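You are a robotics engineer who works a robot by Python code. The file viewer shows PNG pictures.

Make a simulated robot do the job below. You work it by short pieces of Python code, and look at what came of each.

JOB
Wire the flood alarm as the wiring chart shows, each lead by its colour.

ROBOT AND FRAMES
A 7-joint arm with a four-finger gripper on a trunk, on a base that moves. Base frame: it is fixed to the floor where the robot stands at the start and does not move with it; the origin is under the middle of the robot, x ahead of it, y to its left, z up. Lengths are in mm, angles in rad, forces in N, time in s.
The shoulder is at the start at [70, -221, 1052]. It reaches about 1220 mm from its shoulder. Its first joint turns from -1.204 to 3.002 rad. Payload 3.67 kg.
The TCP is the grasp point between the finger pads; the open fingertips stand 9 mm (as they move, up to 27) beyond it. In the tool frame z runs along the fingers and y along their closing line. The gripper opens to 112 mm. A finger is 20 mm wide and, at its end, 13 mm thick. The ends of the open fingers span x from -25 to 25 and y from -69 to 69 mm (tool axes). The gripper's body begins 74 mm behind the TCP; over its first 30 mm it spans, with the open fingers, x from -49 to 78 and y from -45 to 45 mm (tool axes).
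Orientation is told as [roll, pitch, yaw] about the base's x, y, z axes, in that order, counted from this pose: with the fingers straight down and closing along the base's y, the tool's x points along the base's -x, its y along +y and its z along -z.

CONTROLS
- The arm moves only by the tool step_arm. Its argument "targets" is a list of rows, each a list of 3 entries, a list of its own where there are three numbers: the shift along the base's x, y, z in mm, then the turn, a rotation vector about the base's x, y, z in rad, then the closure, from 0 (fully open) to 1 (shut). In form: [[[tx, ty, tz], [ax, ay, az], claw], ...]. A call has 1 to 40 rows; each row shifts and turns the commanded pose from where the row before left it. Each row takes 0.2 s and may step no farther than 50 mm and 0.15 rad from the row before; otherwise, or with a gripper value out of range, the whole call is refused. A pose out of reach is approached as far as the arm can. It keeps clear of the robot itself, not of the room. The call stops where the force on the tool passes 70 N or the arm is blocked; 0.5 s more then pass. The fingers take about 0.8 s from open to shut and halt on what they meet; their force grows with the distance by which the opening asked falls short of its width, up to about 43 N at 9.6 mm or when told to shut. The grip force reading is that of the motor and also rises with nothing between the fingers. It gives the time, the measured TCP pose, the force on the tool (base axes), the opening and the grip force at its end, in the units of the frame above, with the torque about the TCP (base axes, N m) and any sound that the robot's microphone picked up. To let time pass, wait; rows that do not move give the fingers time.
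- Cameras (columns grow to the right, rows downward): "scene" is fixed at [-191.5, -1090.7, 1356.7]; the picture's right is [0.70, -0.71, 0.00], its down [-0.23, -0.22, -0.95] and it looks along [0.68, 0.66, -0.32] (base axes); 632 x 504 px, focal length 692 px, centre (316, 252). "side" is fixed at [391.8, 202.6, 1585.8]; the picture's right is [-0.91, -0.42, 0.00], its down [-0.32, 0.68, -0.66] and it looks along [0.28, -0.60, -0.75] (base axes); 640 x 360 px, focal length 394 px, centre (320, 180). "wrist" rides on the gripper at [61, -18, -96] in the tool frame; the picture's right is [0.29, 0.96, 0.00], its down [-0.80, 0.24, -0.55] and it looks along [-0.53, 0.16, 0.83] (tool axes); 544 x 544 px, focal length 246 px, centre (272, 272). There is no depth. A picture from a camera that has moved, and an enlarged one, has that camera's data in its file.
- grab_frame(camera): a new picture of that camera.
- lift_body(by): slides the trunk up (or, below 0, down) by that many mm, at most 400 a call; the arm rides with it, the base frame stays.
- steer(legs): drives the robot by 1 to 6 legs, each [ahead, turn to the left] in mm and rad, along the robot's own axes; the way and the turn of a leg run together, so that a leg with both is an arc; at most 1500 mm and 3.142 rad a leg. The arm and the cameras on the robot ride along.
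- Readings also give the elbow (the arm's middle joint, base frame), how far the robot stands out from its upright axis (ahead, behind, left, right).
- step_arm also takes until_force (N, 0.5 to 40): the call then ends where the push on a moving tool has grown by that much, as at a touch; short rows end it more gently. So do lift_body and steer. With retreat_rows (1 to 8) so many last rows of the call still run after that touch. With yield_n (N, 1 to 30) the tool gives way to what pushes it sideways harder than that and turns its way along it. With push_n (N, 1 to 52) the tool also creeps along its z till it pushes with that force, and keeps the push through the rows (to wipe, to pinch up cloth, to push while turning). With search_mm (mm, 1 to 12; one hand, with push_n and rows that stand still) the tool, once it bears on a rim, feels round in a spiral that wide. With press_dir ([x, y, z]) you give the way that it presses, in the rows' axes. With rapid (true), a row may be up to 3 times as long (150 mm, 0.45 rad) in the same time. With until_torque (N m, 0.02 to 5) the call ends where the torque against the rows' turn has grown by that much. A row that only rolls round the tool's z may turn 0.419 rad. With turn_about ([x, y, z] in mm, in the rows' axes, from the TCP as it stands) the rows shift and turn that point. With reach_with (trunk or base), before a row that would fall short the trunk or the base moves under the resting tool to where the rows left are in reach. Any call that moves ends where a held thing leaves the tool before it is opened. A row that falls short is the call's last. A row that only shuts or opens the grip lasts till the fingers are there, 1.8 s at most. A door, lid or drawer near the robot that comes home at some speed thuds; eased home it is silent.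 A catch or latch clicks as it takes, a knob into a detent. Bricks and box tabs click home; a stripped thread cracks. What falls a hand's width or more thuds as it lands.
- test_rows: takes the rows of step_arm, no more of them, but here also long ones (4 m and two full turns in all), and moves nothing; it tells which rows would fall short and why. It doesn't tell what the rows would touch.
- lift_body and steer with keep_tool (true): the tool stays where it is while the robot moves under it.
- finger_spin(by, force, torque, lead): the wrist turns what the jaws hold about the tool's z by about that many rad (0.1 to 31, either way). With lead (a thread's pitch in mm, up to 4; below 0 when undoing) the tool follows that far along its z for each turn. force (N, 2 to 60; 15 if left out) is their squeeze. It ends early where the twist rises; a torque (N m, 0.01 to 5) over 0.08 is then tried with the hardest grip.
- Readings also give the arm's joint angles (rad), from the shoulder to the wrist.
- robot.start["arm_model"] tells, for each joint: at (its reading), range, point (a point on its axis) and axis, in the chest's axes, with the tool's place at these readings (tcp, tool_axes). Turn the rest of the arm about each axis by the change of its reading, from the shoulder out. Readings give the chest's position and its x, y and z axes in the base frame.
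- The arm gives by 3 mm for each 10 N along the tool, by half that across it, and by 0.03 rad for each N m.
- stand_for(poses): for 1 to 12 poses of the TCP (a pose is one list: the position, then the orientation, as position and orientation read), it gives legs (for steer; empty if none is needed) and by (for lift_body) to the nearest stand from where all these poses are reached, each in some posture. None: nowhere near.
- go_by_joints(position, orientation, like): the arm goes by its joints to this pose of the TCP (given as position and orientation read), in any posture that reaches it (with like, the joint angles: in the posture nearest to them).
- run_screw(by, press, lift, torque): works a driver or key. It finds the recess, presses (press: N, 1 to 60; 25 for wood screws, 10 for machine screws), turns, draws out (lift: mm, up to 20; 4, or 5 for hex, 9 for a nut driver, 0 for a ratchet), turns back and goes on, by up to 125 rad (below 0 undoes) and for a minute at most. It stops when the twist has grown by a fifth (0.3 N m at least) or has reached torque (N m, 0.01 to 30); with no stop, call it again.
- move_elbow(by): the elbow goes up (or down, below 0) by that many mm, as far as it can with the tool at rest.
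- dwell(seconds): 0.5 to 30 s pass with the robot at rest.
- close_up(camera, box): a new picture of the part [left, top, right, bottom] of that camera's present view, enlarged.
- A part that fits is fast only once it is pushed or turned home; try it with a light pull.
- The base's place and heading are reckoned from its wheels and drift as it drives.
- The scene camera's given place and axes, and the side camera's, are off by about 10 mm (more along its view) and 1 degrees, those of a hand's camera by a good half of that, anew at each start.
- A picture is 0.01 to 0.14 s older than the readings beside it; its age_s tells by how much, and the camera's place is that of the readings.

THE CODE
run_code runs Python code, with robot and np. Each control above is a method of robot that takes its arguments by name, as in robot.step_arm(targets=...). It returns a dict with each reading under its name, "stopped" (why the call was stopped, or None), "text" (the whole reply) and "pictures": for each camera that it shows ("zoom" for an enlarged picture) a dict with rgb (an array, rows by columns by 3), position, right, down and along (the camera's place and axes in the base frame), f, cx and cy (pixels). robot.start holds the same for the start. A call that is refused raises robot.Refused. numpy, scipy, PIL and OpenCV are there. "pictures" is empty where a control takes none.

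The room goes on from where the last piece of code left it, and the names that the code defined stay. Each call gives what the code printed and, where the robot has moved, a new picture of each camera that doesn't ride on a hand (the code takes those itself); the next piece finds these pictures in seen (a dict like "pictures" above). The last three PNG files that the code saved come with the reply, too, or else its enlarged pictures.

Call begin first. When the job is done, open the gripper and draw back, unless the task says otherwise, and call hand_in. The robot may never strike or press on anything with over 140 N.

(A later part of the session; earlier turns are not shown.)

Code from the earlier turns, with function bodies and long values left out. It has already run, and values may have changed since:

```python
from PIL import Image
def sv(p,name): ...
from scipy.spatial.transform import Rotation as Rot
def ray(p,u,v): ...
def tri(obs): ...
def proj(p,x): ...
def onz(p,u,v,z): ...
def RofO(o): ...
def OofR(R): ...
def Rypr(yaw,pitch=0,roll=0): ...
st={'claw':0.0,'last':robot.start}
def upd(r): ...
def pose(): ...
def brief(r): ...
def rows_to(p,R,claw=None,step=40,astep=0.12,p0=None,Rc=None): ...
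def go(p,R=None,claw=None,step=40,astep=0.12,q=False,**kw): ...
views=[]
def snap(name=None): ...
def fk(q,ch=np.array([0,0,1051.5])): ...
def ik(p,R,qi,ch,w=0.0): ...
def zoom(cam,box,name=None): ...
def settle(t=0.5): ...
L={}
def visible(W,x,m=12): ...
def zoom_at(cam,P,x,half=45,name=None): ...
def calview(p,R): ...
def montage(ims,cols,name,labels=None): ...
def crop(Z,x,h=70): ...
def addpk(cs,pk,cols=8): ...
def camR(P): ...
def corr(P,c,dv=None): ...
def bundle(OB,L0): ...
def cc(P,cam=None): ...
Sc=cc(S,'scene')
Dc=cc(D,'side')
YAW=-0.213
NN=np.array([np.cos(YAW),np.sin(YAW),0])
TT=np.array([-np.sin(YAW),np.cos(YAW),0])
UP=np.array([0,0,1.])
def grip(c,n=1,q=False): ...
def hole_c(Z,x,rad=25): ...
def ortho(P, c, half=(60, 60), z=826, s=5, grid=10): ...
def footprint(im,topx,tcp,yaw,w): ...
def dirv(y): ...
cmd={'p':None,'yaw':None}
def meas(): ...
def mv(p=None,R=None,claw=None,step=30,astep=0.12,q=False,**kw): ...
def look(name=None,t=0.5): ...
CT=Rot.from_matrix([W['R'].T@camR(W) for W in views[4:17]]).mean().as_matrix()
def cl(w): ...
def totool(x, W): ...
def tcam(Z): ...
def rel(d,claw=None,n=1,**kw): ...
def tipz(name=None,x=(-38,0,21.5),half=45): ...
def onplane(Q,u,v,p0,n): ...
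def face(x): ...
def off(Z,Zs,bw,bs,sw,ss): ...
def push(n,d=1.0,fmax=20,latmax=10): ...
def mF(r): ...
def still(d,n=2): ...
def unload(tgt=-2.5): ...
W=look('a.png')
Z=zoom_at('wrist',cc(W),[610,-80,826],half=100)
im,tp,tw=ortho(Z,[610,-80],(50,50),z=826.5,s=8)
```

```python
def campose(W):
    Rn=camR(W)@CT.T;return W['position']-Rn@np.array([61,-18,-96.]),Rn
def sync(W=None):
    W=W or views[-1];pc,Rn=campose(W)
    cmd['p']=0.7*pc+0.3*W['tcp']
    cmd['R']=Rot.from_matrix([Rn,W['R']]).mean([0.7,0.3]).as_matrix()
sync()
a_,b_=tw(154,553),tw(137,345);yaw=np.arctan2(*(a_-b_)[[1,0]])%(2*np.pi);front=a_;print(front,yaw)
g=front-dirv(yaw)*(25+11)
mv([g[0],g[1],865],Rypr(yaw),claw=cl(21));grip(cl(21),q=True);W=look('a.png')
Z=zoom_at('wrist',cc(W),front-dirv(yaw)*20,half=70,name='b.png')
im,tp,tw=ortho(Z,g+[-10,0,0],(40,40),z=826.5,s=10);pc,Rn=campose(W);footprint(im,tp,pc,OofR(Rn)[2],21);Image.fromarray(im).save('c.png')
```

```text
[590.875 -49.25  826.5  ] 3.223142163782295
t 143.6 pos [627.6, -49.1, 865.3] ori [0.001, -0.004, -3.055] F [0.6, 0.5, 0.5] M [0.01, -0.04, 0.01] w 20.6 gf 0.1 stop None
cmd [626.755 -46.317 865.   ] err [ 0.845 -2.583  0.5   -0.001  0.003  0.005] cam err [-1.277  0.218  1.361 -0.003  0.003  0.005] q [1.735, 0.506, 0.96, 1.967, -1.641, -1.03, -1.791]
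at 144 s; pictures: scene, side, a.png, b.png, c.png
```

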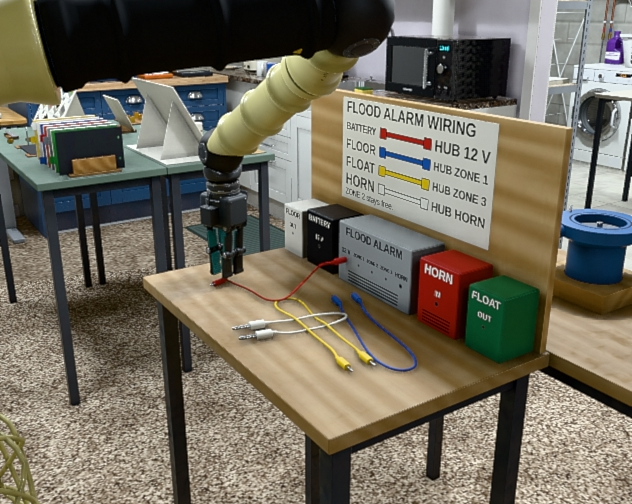

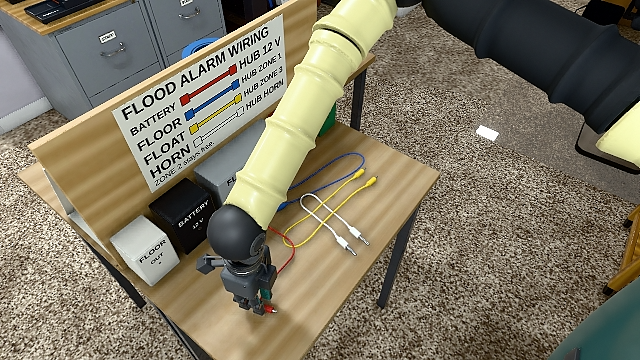

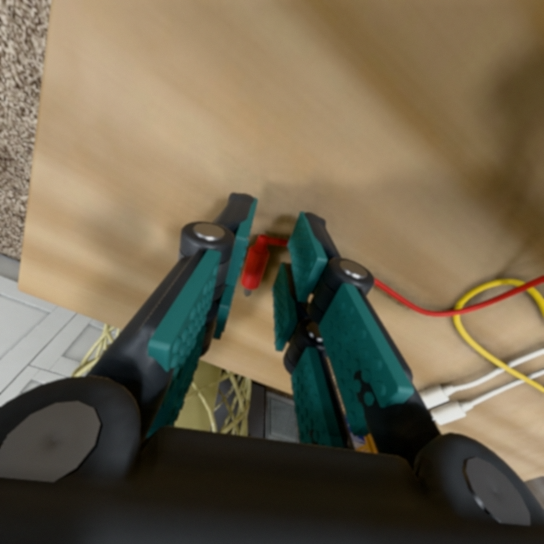

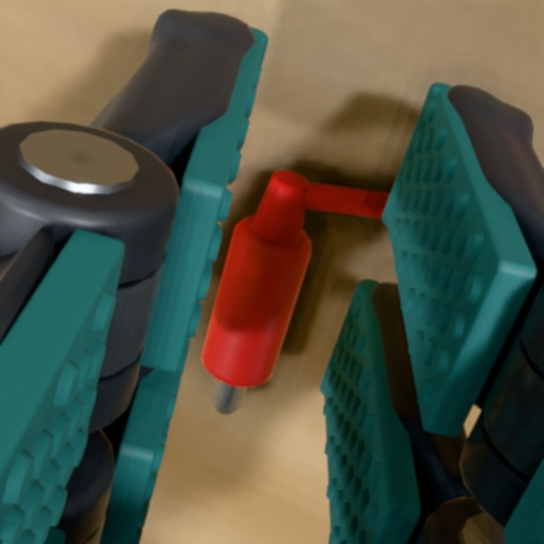

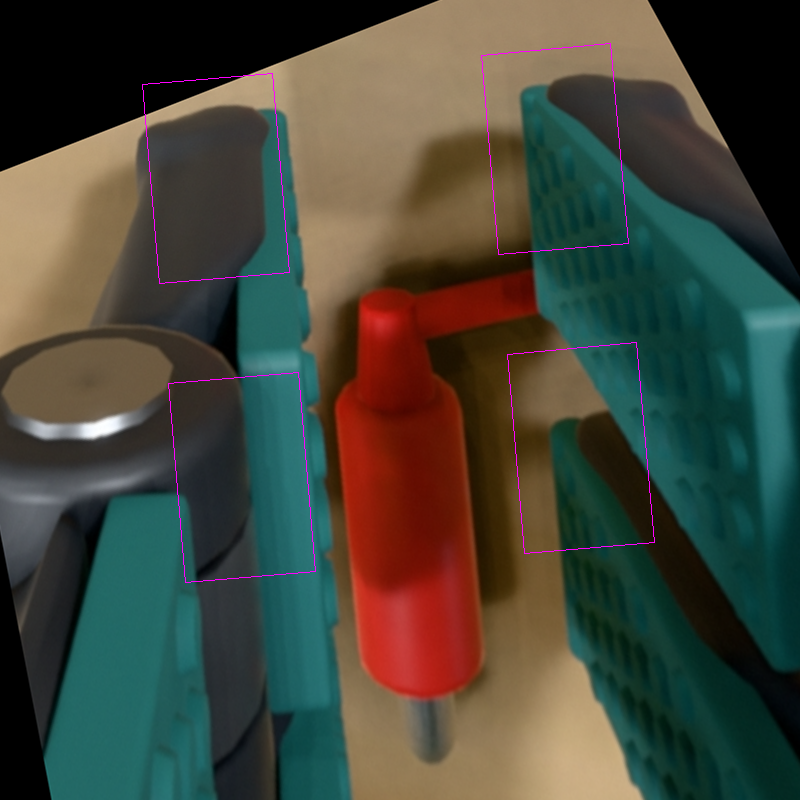

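```python
def pickdown(wopen):
    mv([cmd['p'][0],cmd['p'][1],854],q=True,step=10)
    rel([0,0,-10],n=20,until_force=2.5)
    rel([0,0,1.0])
rel(-dirv(yaw)*1.0)
pickdown(21);W=look();tipz('a.png',x=(-20,0,21),half=70)
grip(cl(15),q=True);grip(cl(3),2);W=look();sync()
Z=tipz('b.png',x=(-30,0,21),half=60)
zoom_at('scene',Sc,front+[10,0,15],half=53,name='c.png');
```

```text
t 144.9 pos [627.7, -47.9, 865.3] ori [0.001, -0.003, -3.055] F [-0.5, 0.5, 0.3] M [0.01, 0.01, -0.02] w 20.6 gf 0.1 stop None
t 149.4 pos [628.0, -49.1, 847.2] ori [0.001, -0.003, -3.055] F [0.3, 0.6, 1.1] M [0.0, 0.0, 0.0] w 20.6 gf 0.2 stop stopped in row 15: the force on the tool changed by as much as was asked; the commanded pose now lies on the row's line, as far along as the tool got
t 149.7 pos [627.4, -48.8, 847.0] ori [0.001, -0.003, -3.055] F [-0.5, -0.6, -0.2] M [-0.01, 0.02, 0.0] w 20.6 gf 0.1 stop None
cmd [628.  -49.1 848.2] err [-0.6    0.4   -1.1   -0.001  0.003  0.005] cam err [ 0.243 -0.798  0.272 -0.003  0.002  0.002] q [1.703, 0.499, 0.951, 1.948, -1.667, -1.016, -1.789]
t 151.6 pos [627.8, -47.9, 849.8] ori [0.001, -0.004, -3.055] F [-0.3, -1.2, 1.3] M [0.0, 0.0, -0.03] w 12.5 gf 36.8 stop None
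cmd [628.  -49.1 848.2] err [-0.2    1.2    1.6   -0.001  0.004  0.005] cam err [-1.043  0.801  1.675 -0.002  0.007  0.004] q [1.703, 0.499, 0.951, 1.946, -1.663, -1.016, -1.791]
at 152 s; pictures: scene, side, a.png, b.png, c.png
```

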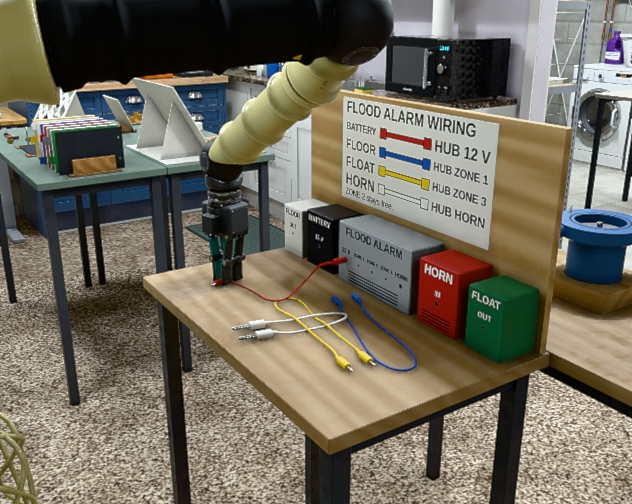

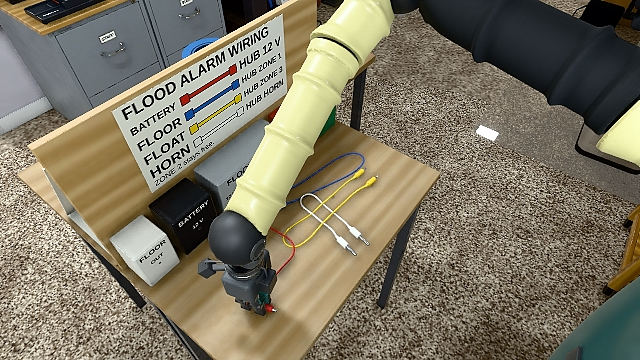

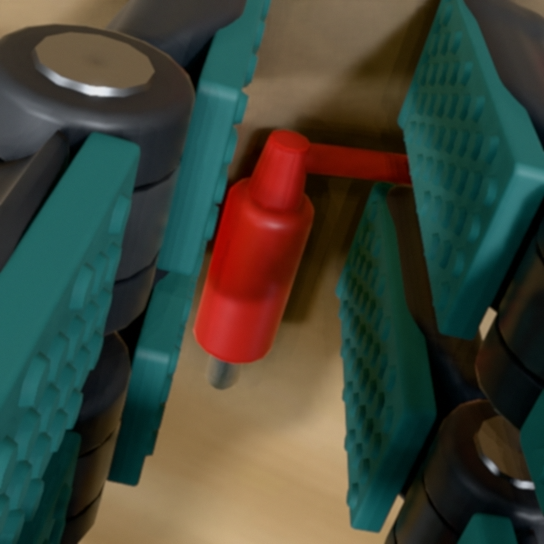

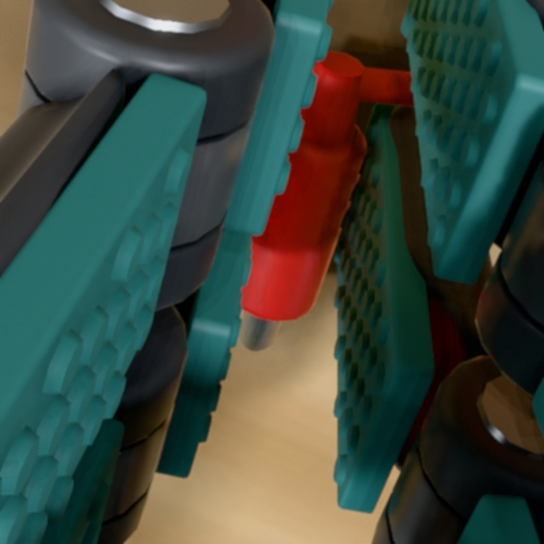

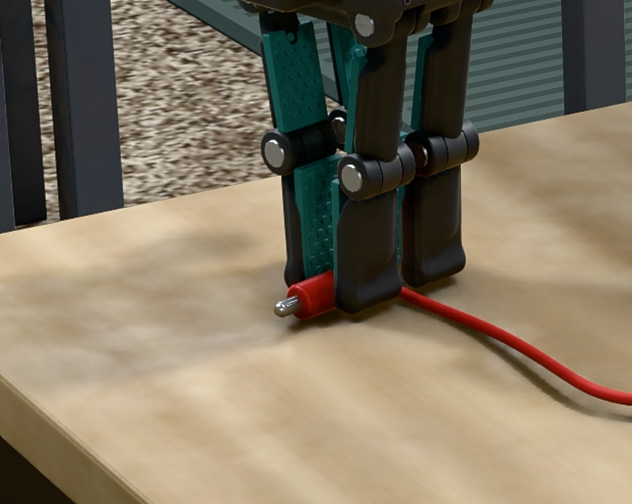

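```python
mv(cmd['p']+[0,0,45],step=12,q=True)
mv([640,-70,900],Rypr(1.5),step=15,q=True);mv([700,-90,900],Rypr(0.4),step=15,q=True)
sock='batt'
p=L[sock]-NN*(46+12)+UP*22.5
mv(p-NN*15,Rypr(YAW),step=15,q=True);mv(p,step=6);W=look()
Z=tipz('a.png',x=(-43,0,22));Zs=zoom_at('scene',Sc,L[sock]-NN*20,half=40,name='b.png');Zd=zoom_at('side',Dc,L[sock]-NN*20,half=40,name='c.png')
```

```text
t 162.0 pos [754.5, -115.5, 890.9] ori [0.005, 0.005, -0.211] F [0.3, 0.6, 0.0] M [0.0, -0.04, 0.0] w 12.5 gf 37.5 stop None
cmd [ 752.195 -114.446  893.41 ] err [ 1.905 -0.754 -2.81   0.006  0.004  0.002] cam err [ 1.81  -0.889 -1.682  0.006  0.003  0.002] q [1.737, 0.562, 0.998, 1.705, -1.477, -1.073, 1.286]
at 162 s; pictures: scene, side, a.png, b.png, c.png
```

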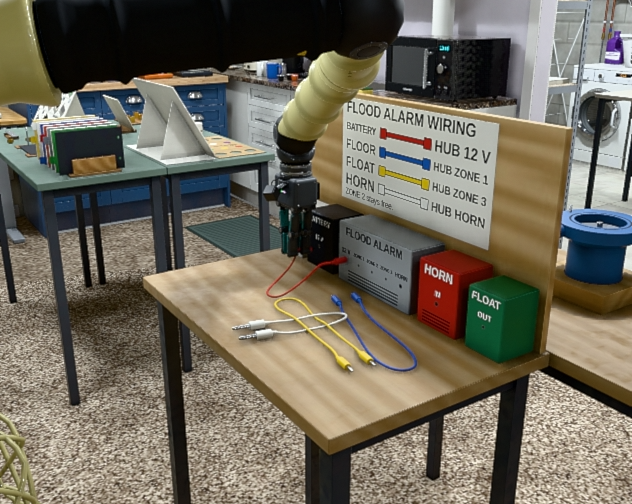

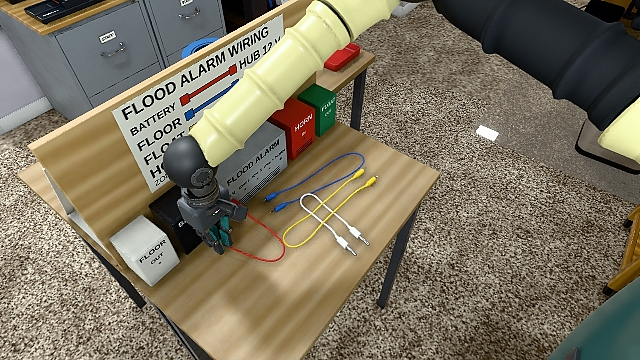

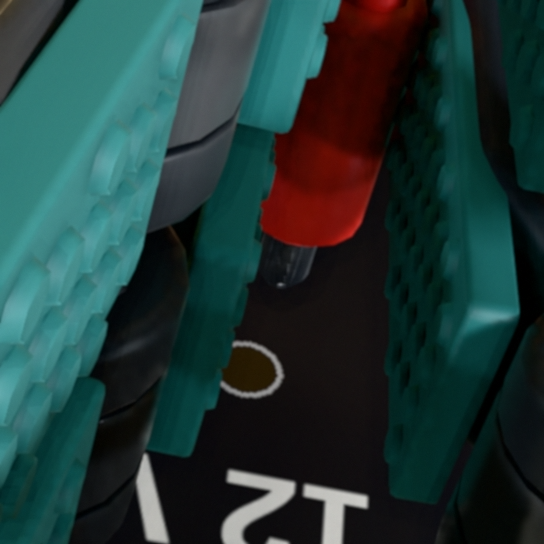

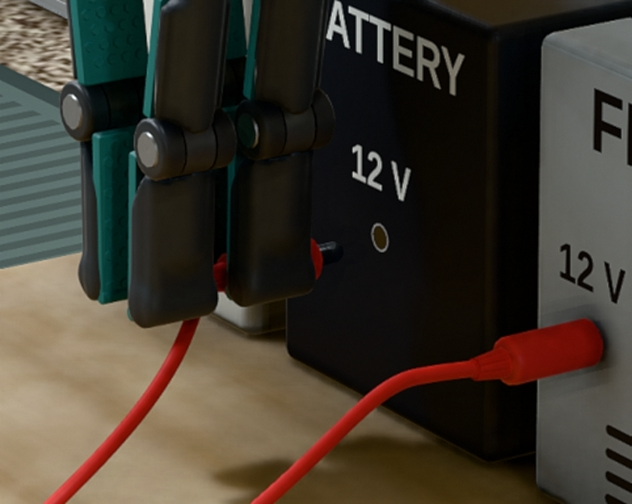

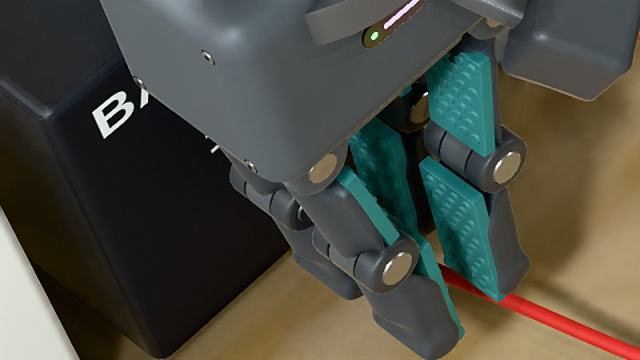

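```python
o_=off(Z,Zs,(283,267),(335,251),(250,369),(380,237.5))
rel(NN*(-o_[0]-6.5)-TT*o_[1]-UP*o_[2],n=4);W=look()
Z=tipz('a.png',x=(-43,0,22));Zs=zoom_at('scene',Sc,L[sock]-NN*20,half=40,name='b.png')
```

```text
ball-socket (n,t,z) [-14.18    0.154  -1.036] [0.11, 0.11] [0.01, 0.01] ball tool [-42.13    0.705  21.969] sock tool [-56.304   0.524  20.868]
t 163.6 pos [761.6, -116.4, 891.0] ori [0.005, 0.004, -0.217] F [0.3, 1.0, 0.6] M [0.02, 0.0, -0.02] w 12.5 gf 37.5 stop None
cmd [ 759.668 -116.22   894.446] err [ 2.032 -0.28  -3.346  0.006  0.003 -0.004] cam err [ 1.84  -0.267 -1.465  0.007  0.006 -0.005] q [1.737, 0.559, 0.998, 1.688, -1.466, -1.073, 1.278]
at 164 s; pictures: scene, side, a.png, b.png
```

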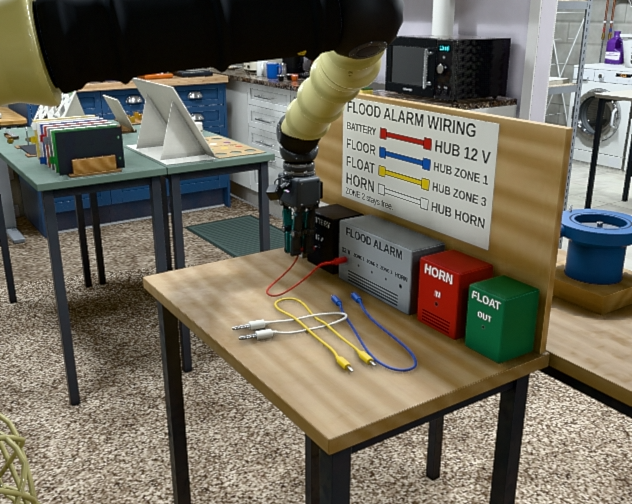

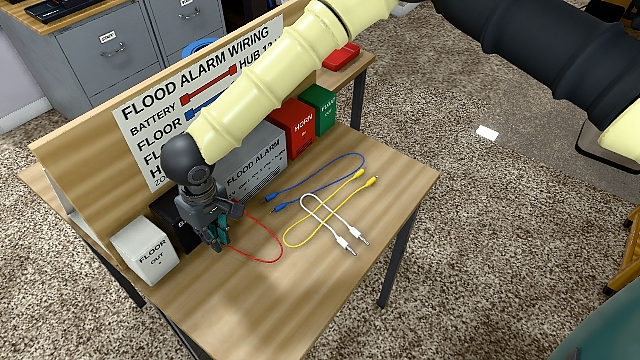

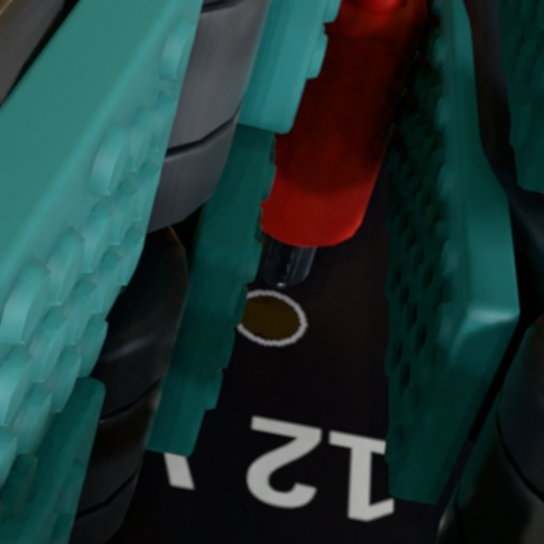

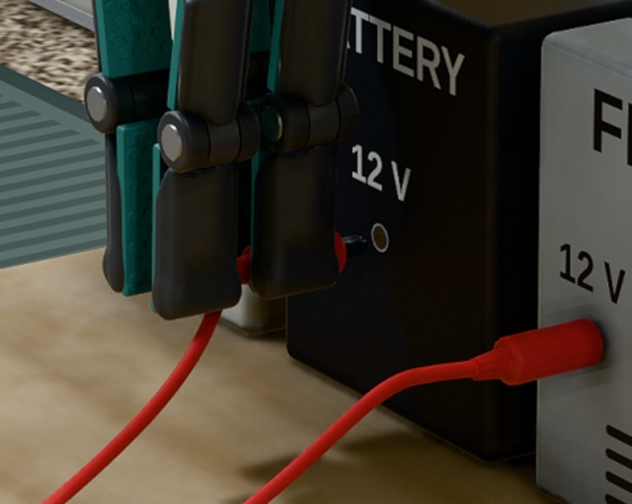

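```python
def push(n,d=1.0,fmax=20,latmax=7,after=16):
    snapped=False
    for i in range(n):
        r=still(NN*d);F=mF(r);P=face(np.array(r['position']))
        print(i,'gap %.1f'%(face(L[sock])[0]-P[0]),P[1:],'F',F,'M',r['moment'],'w',r['grip_width'],r['stopped'] or '',r.get('heard',''))
        snapped|=bool(r.get('heard'))
        if -F[0]>(after if snapped else fmax) or np.hypot(F[1],F[2])>latmax or r['stopped']: break
    return snapped
o_=off(Z,Zs,(283,267),(359,243.5),(272,318),(380,237.5))
rel(NN*1-TT*o_[1]*0.7-UP*o_[2]*0.7)
push(12,fmax=8)
W=look();Z=tipz('a.png',x=(-43,0,22));Zs=zoom_at('scene',Sc,L[sock]-NN*20,half=40,name='b.png')
```

```text
ball-socket (n,t,z) [-7.026 -0.463 -0.209] [0.21, 0.21] [0.2, 0.2] ball tool [-42.52    0.793  22.531] sock tool [-49.542   1.291  22.275]
t 164.8 pos [762.8, -116.8, 892.5] ori [0.005, 0.004, -0.217] F [0.8, 0.3, -0.6] M [0.02, 0.03, 0.04] w 12.5 gf 37.0 stop None
0 gap 46.9 [ 47.545 892.2  ] F [ 0.254  0.434 -0.58 ] M [0.02, -0.01, 0.01] w 12.5  
1 gap 44.5 [ 46.327 893.7  ] F [ 0.105 -0.059  0.   ] M [0.01, 0.0, -0.01] w 12.5  
2 gap 42.5 [ 47.378 891.5  ] F [ 0.514  0.275 -0.36 ] M [0.01, 0.03, 0.0] w 12.5  
3 gap 41.8 [ 47.429 892.2  ] F [-1.341 -1.415  0.81 ] M [-0.01, 0.0, 0.0] w 12.5  
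4 gap 41.3 [ 47.632 892.2  ] F [-1.845 -1.688  0.97 ] M [-0.03, 0.0, -0.07] w 12.5  
5 gap 41.3 [ 46.515 892.9  ] F [-2.898 -1.312  1.28 ] M [-0.05, 0.02, -0.09] w 12.5  
6 gap 41.4 [ 46.906 892.4  ] F [-4.428 -1.336  0.72 ] M [-0.02, 0.08, -0.05] w 12.5  
7 gap 39.4 [ 47.643 891.6  ] F [-5.064 -2.415  0.76 ] M [0.0, 0.1, -0.06] w 12.5  
8 gap 38.8 [ 46.75 892.  ] F [-7.363 -2.616  1.35 ] M [0.01, 0.12, -0.1] w 12.5  
9 gap 38.6 [ 46.694 892.   ] F [-8.114 -2.031  0.99 ] M [-0.05, 0.17, -0.08] w 12.5  
cmd [ 770.488 -118.228  894.592] err [ 0.612 -0.772 -2.592  0.006  0.008 -0.007] cam err [-0.829 -0.253 -1.984  0.006  0.008 -0.006] q [1.74, 0.552, 1.002, 1.662, -1.443, -1.084, 1.253]
at 172 s; pictures: scene, side, a.png, b.png
```

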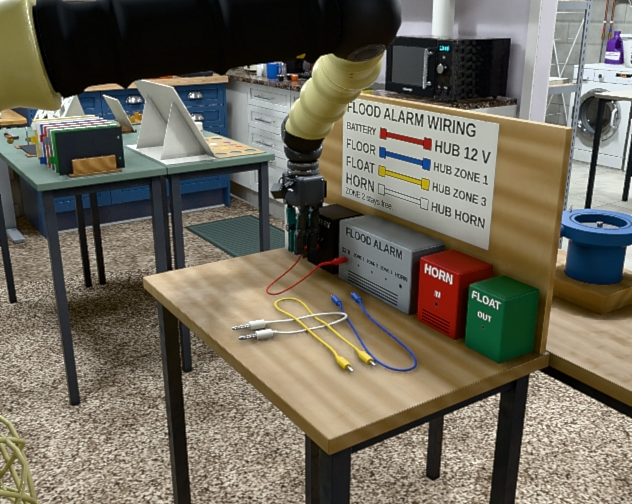

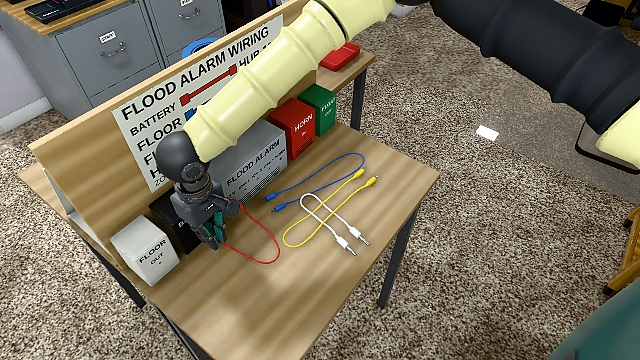

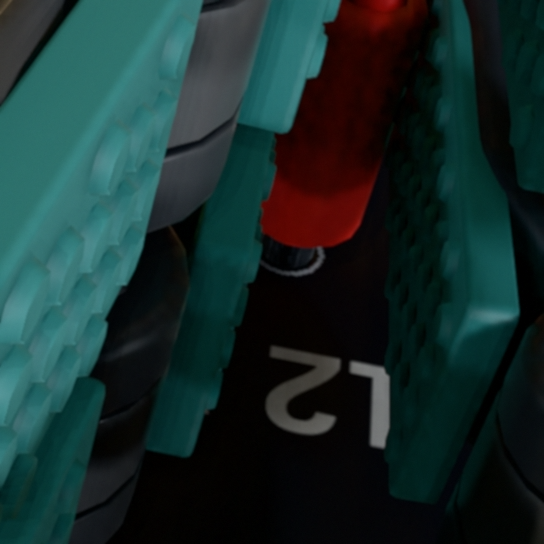

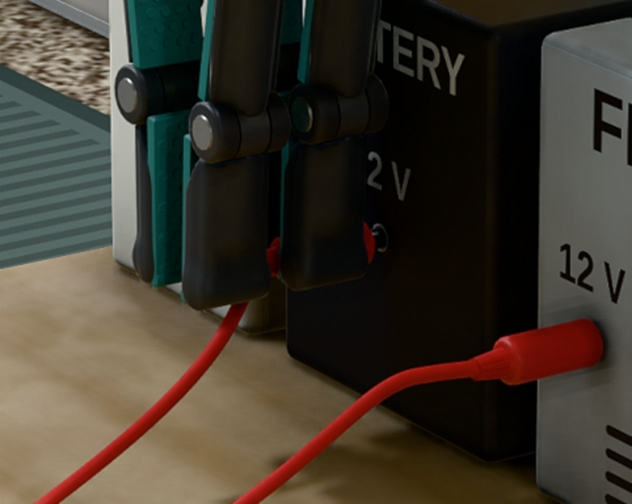

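```python
still(-TT*0.7)
sn=push(14,fmax=22,after=16);print(sn)
W=look();Z=tipz('a.png',x=(-43,0,22));Zs=zoom_at('scene',Sc,L[sock]-NN*20,half=40,name='b.png')
```

```text
0 gap 37.3 [ 47.165 892.7  ] F [-9.338 -0.864  1.23 ] M [0.02, 0.16, 0.0] w 12.5  
1 gap 37.1 [ 47.109 892.7  ] F [-10.234  -1.313   1.37 ] M [0.01, 0.19, -0.07] w 12.5  
2 gap 37.4 [ 47.262 892.8  ] F [-11.671  -0.723   1.45 ] M [0.04, 0.19, -0.04] w 12.5  
3 gap 36.1 [ 47.635 892.6  ] F [-8.543 -1.326  0.65 ] M [0.03, 0.18, -0.07] w 12.5  
4 gap 35.0 [ 46.436 894.   ] F [-9.039 -1.679  0.45 ] M [0.01, 0.17, -0.08] w 12.5  snap
5 gap 33.9 [ 47.08 893.  ] F [-8.883 -1.031  1.01 ] M [0.01, 0.18, -0.06] w 12.5  
6 gap 33.8 [ 47.102 893.1  ] F [-10.118  -0.664   1.09 ] M [0.03, 0.23, -0.04] w 12.5  
7 gap 33.8 [ 47.102 893.2  ] F [-13.08  -0.64   1.07] M [0.05, 0.22, 0.0] w 12.5  
8 gap 33.7 [ 46.927 893.2  ] F [-15.434   0.642   1.43 ] M [0.09, 0.35, 0.05] w 12.5  
9 gap 33.6 [ 46.948 893.3  ] F [-19.305  -0.052   1.42 ] M [0.06, 0.37, -0.01] w 12.5  
True
cmd [ 780.114 -121.026  894.592] err [-4.114  1.226 -1.292  0.007  0.021  0.001] cam err [-4.214  1.455 -2.142  0.006  0.019  0.   ] q [1.737, 0.546, 1.002, 1.637, -1.422, -1.091, 1.222]
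at 181 s; pictures: scene, side, a.png, b.png
```

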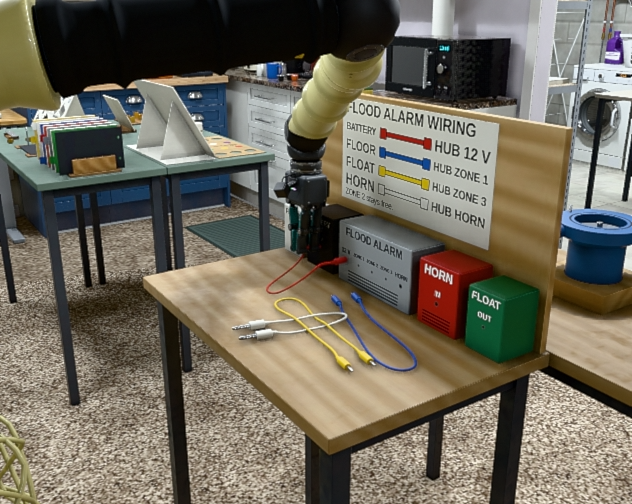

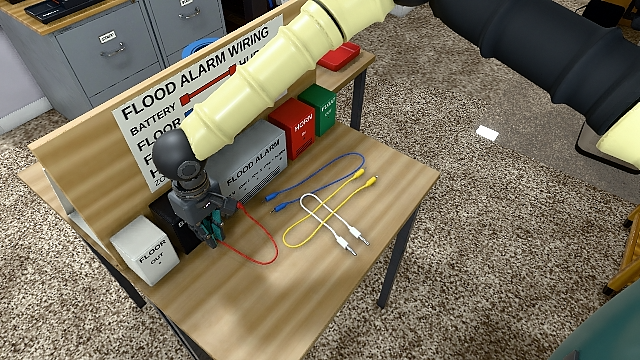

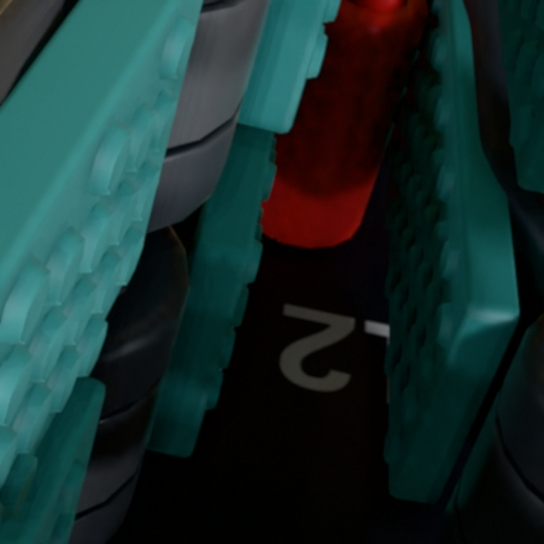

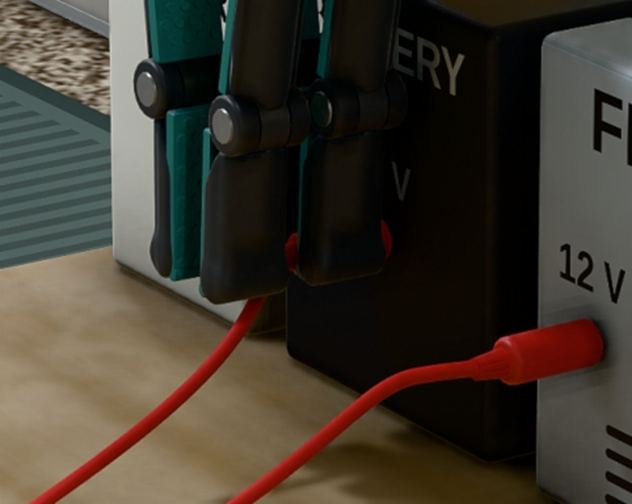

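```python
def release(back=2,w=23):
    unload();grip(cl(w),2);still(-NN*back,1);rel(UP*45,n=5);mv(cmd['p']-NN*40+UP*15,q=True);W=look();sync()
release(0)
Zs=zoom_at('scene',Sc,L[sock]-NN*20-TT*40,half=53,name='a.png')
mv([680,-285,955],Rypr(1.1),q=True);mv([693.8,-290.4,895],claw=cl(24),q=True);W=look('b.png');sync()
Z=zoom_at('wrist',cc(W),[700,-280,826],half=70)
im,tp,tw=ortho(Z,[695,-285],(40,40),z=827,s=10);pc,Rn=campose(W);footprint(im,tp,pc,OofR(Rn)[2],24);Image.fromarray(im).save('c.png')
```

```text
unl 3 [783.669  47.025 893.2  ] [-13.584   0.459   1.4  ] None
unl 2.8 [783.55   47.102 892.9  ] [-4.528 -0.59   0.17 ] None
unl 0.7 [783.453  47.08  892.9  ] [-5.045 -1.224  0.63 ] None
unl 0.7 [783.355  47.059 892.8  ] [-1.042  0.041  0.79 ] None
t 184.6 pos [775.5, -121.1, 893.2] ori [0.002, 0.008, -0.214] F [-0.7, 0.0, -0.1] M [0.02, 0.0, 0.0] w 23.3 gf 0.1 stop None
t 186.6 pos [776.2, -120.4, 936.9] ori [0.002, 0.008, -0.214] F [0.1, 0.3, 1.1] M [0.02, 0.0, -0.03] w 23.3 gf 0.0 stop None
cmd [ 734.009 -111.055  954.592] err [ 3.691  0.255 -2.992  0.003  0.006 -0.002] cam err [ 3.809 -0.272 -2.143  0.004  0.007 -0.001] q [1.827, 0.588, 1.018, 1.782, -1.426, -1.133, 1.316]
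cmd [ 693.8 -290.4  895. ] err [-1.4   -0.5   -0.8    0.002 -0.003 -0.   ] cam err [-0.621 -0.331  0.113  0.003 -0.003 -0.003] q [1.791, 0.902, 0.929, 1.881, -1.581, -1.082, -0.161]
at 192 s; pictures: scene, side, a.png, b.png, c.png
```

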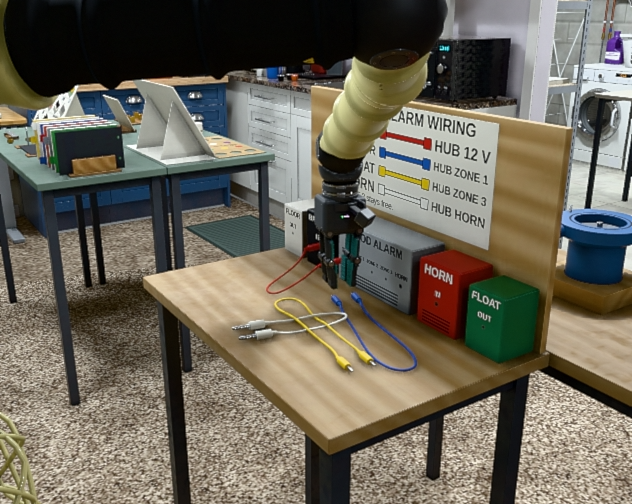

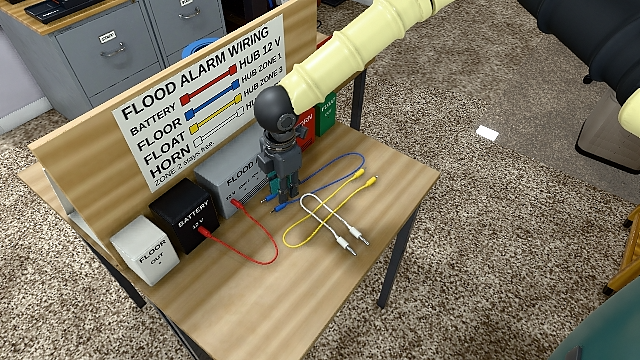

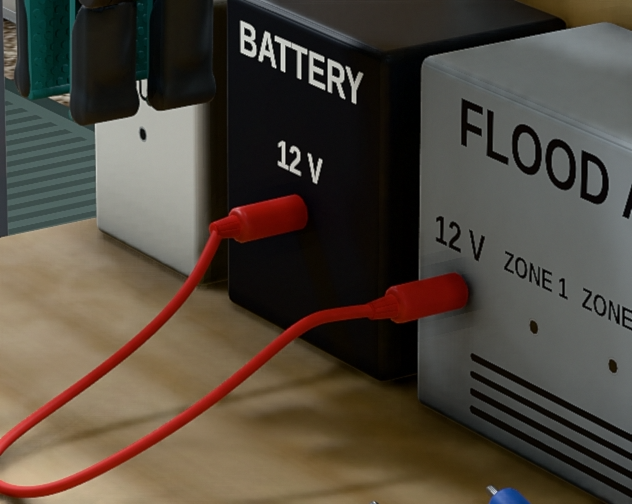

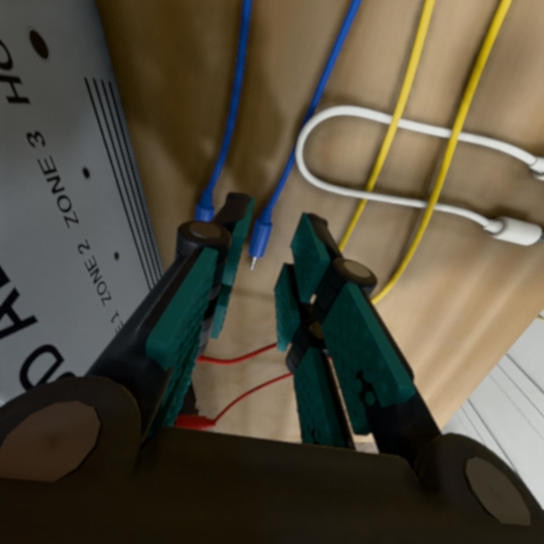

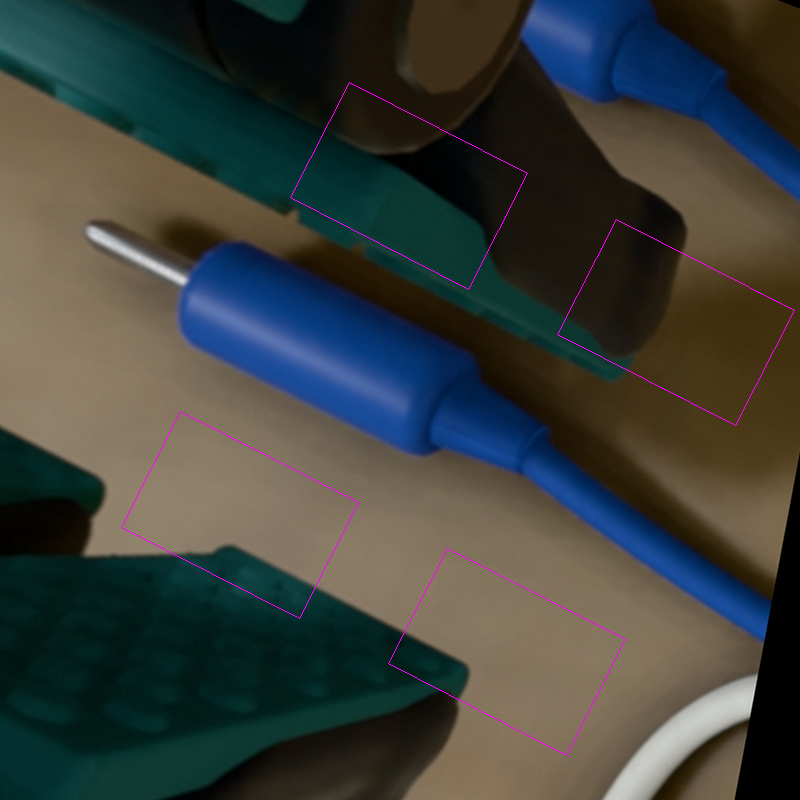

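```python
yaw=1.115
mv(cmd['p']-dirv(yaw)*2.0+[0.4,0,-25],Rypr(yaw),claw=cl(22),q=True)
pickdown(22);W=look();tipz('a.png',x=(-20,0,21),half=70)
grip(cl(16),q=True);grip(cl(3),2);W=look();sync()
Z=tipz('b.png',x=(-30,0,21),half=60)
zoom_at('scene',Sc,[690,-300,840],half=53,name='c.png');
```

```text
t 197.8 pos [692.2, -293.2, 848.1] ori [0.004, 0.001, 1.114] F [-0.9, -0.2, 0.8] M [0.03, -0.05, -0.02] w 21.9 gf 0.1 stop stopped in row 17: the force on the tool changed by as much as was asked; the commanded pose now lies on the row's line, as far along as the tool got
t 198.1 pos [692.0, -293.0, 847.1] ori [0.004, 0.001, 1.114] F [0.0, 0.3, 0.1] M [0.02, 0.03, 0.02] w 21.9 gf 0.0 stop None
cmd [ 692.2 -293.2  849.1] err [-0.1    0.2   -2.     0.001  0.004 -0.001] cam err [-0.816  0.853  0.004  0.001  0.004 -0.002] q [1.716, 0.876, 0.916, 1.84, -1.623, -1.026, -0.168]
t 200.0 pos [690.8, -293.0, 847.7] ori [0.006, 0.001, 1.114] F [1.2, 0.5, 0.2] M [-0.01, -0.01, 0.03] w 12.0 gf 35.8 stop None
cmd [ 692.2 -293.2  849.1] err [-1.5    0.2   -1.4    0.002  0.006 -0.001] cam err [-1.061  0.585  0.286  0.002  0.005 -0.002] q [1.717, 0.878, 0.916, 1.84, -1.621, -1.026, -0.169]
at 201 s; pictures: scene, side, a.png, b.png, c.png
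```

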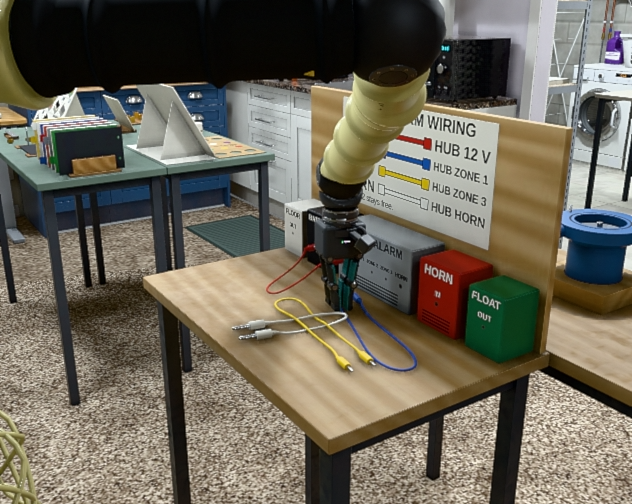

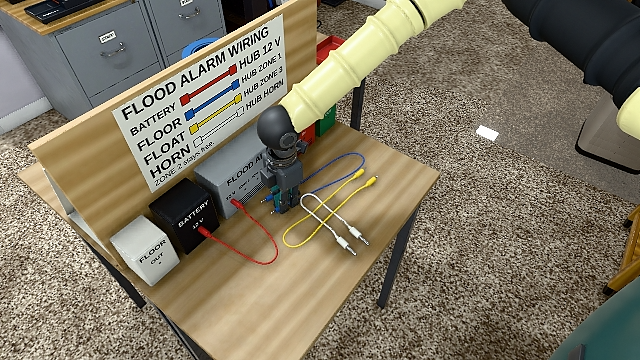

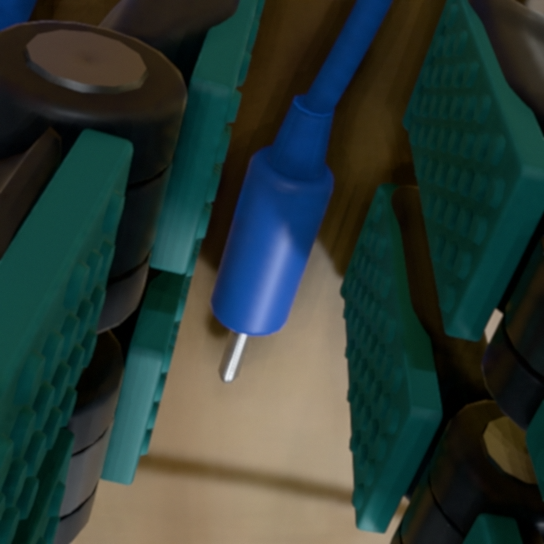

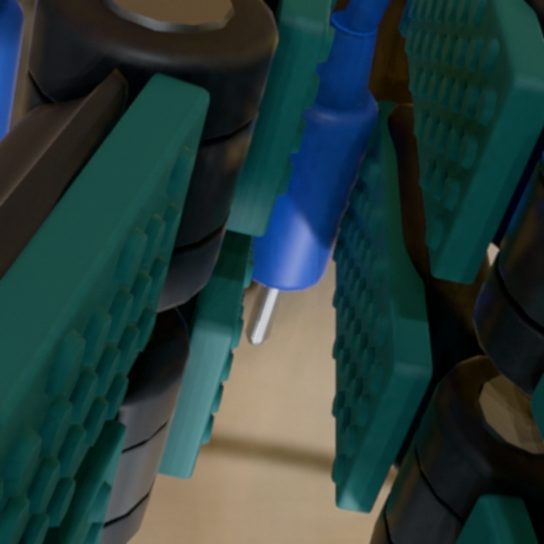

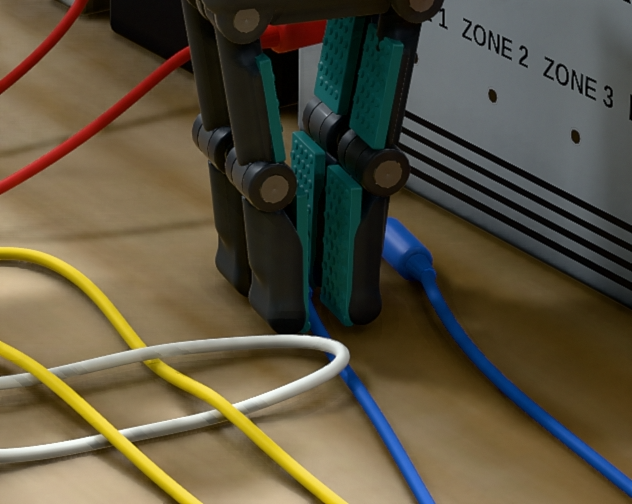

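```python
mv(cmd['p']+UP*17,step=6,q=True);mv(cmd['p']+NN*10+UP*5,step=5,q=True);mv(cmd['p']+NN*8+UP*18,Rypr(1.35),step=6,astep=0.06,q=True)
W=look('a.png');zoom_at('scene',Sc,[690,-320,840],half=53,name='b.png');
print(robot.test_rows(targets=[[[-20,-30,300],[0,0,0],0.97],[[0,0,280],[0,0,0],0.97],[[-120,200,0],[0,0,-0.8],0.97]])['text'])
```

```text
cmd [ 708.6   -296.535  888.88 ] err [ 2.5    0.635 -0.48  -0.003  0.001  0.006] cam err [ 0.964 -0.617  0.56  -0.001 -0.001  0.006] q [1.765, 0.887, 0.944, 1.829, -1.573, -1.084, -0.45]
every row is in reach
at 204 s; pictures: scene, side, a.png, b.png
```

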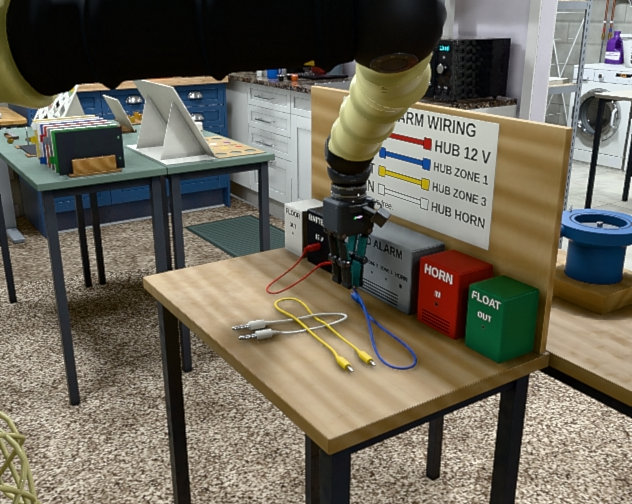

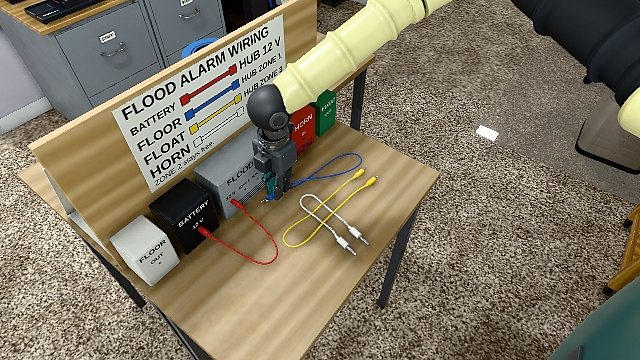

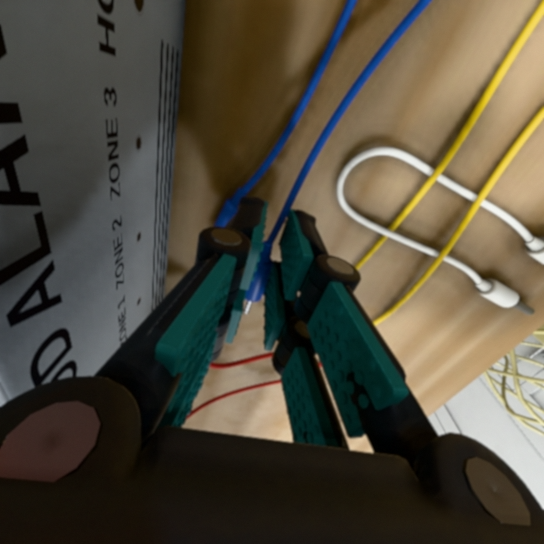

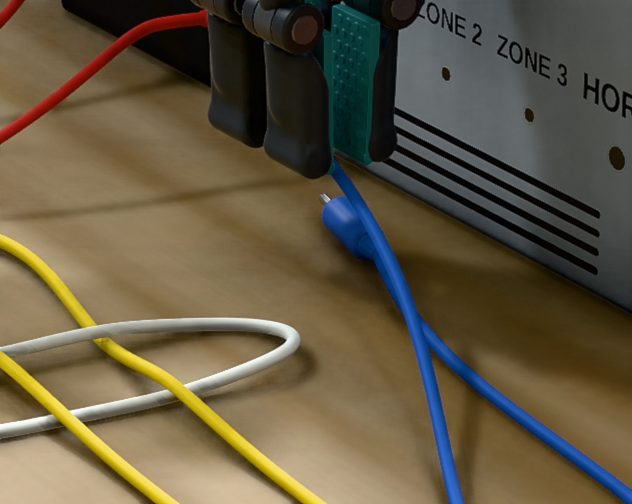

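```python
mv([700,-295,960],step=15,q=True);mv([670,-290,1150],Rypr(1.2),step=18);settle()
r=robot.grab_frame(camera='scene');sv(r['pictures']['scene'],'a.png')
mv([660,-280,1300],step=15);settle()
```

```text
t 208.4 pos [672.0, -289.5, 1151.1] ori [-0.004, 0.005, 1.207] F [-0.1, 0.2, 0.0] M [0.02, 0.02, 0.0] w 12.0 gf 36.1 stop None
t 211.9 pos [662.1, -278.8, 1300.1] ori [-0.004, 0.003, 1.207] F [0.1, 0.3, 0.3] M [0.03, 0.0, 0.02] w 12.0 gf 36.4 stop None
at 212 s; pictures: scene, side, a.png
```

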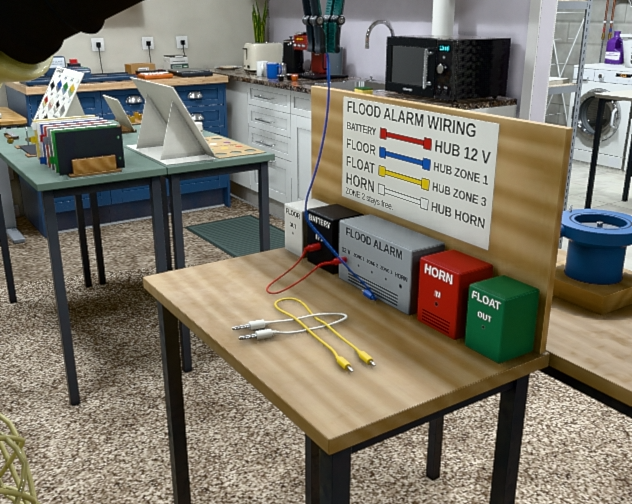

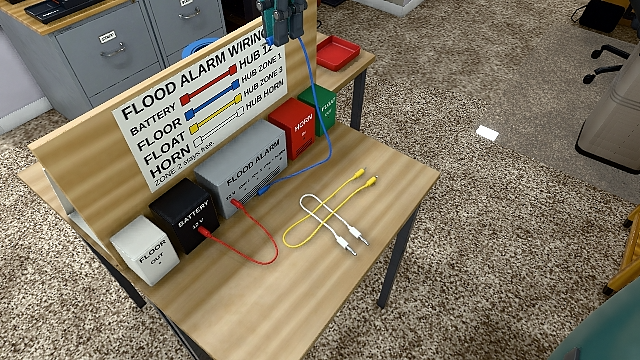

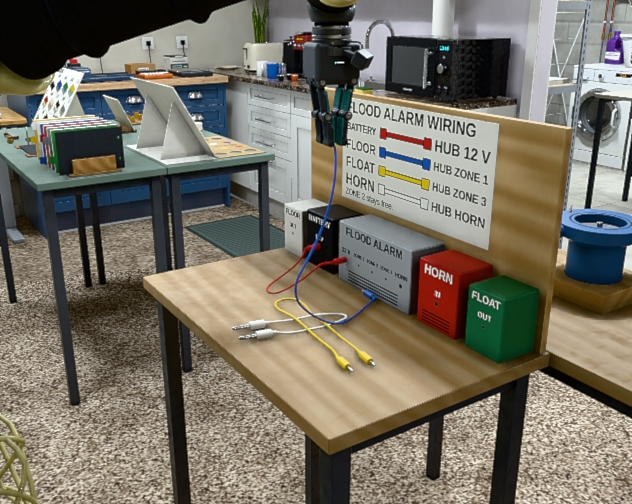

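```python
mv([640,-280,1380],step=12);mv([620,-270,1450],step=10);settle(2)
zoom_at('scene',Sc,[690,-290,920],half=110,name='a.png');print(st['last']['joint angles'],st['last']['elbow'])
```

```text
t 214.2 pos [642.0, -280.4, 1380.3] ori [-0.004, 0.003, 1.207] F [0.2, 0.3, -0.2] M [0.02, 0.01, 0.03] w 12.0 gf 36.1 stop None
t 216.2 pos [622.4, -269.0, 1449.9] ori [-0.004, 0.003, 1.207] F [-0.6, 0.3, -0.4] M [-0.04, 0.0, 0.02] w 12.0 gf 36.0 stop None
[2.443, 0.899, 1.229, 1.808, -0.983, -1.803, -0.323] [303.7, -605.3, 1541.5]
at 218 s; pictures: scene, side, a.png
```

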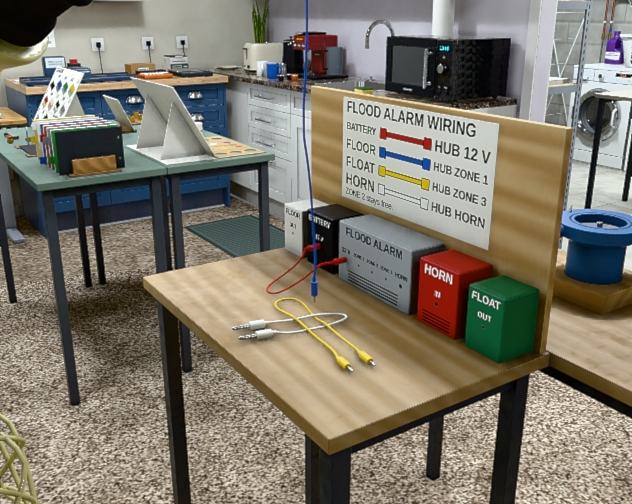

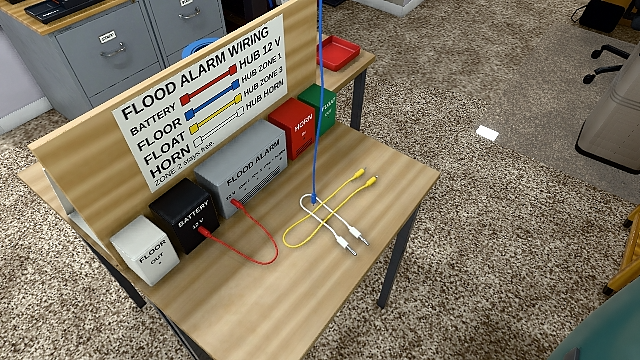

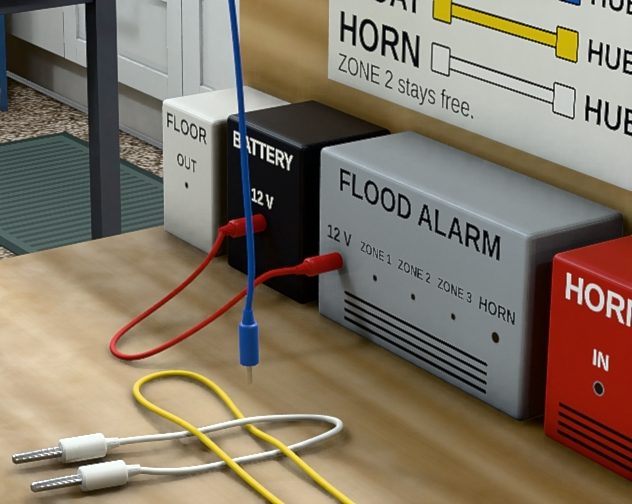

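```python
print(tri([(Sc,315,302),(Dc,313,205)]))
print('red loop',onz(Dc,270,263,823),onz(Dc,277,250,823),'yellow loop',onz(Dc,286,243,823),'WL',onz(Dc,350,249,826),'table corner L',onz(Sc,144,278,820),onz(Sc,285,247,820))
mv([575,-150,1450],Rypr(1.8),step=10,astep=0.06);settle(3)
zoom_at('scene',Sc,[600,-170,880],half=80,name='a.png');zoom_at('side',Dc,[600,-170,880],half=80,name='b.png');
```

```text
(array([ 621.61 , -298.293,  854.871]), [0.55, 0.55])
red loop [ 648.308 -138.952  823.   ] [ 650.336 -173.597  823.   ] yellow loop [ 640.893 -198.031  823.   ] WL [ 504.744 -243.928  826.   ] table corner L [519.573  94.114 820.   ] [854.558  27.437 820.   ]
t 222.1 pos [576.8, -149.8, 1450.4] ori [-0.002, 0.003, 1.802] F [-0.1, 0.2, -1.1] M [0.0, 0.01, -0.03] w 12.0 gf 36.6 stop None
at 226 s; pictures: scene, side, a.png, b.png
```

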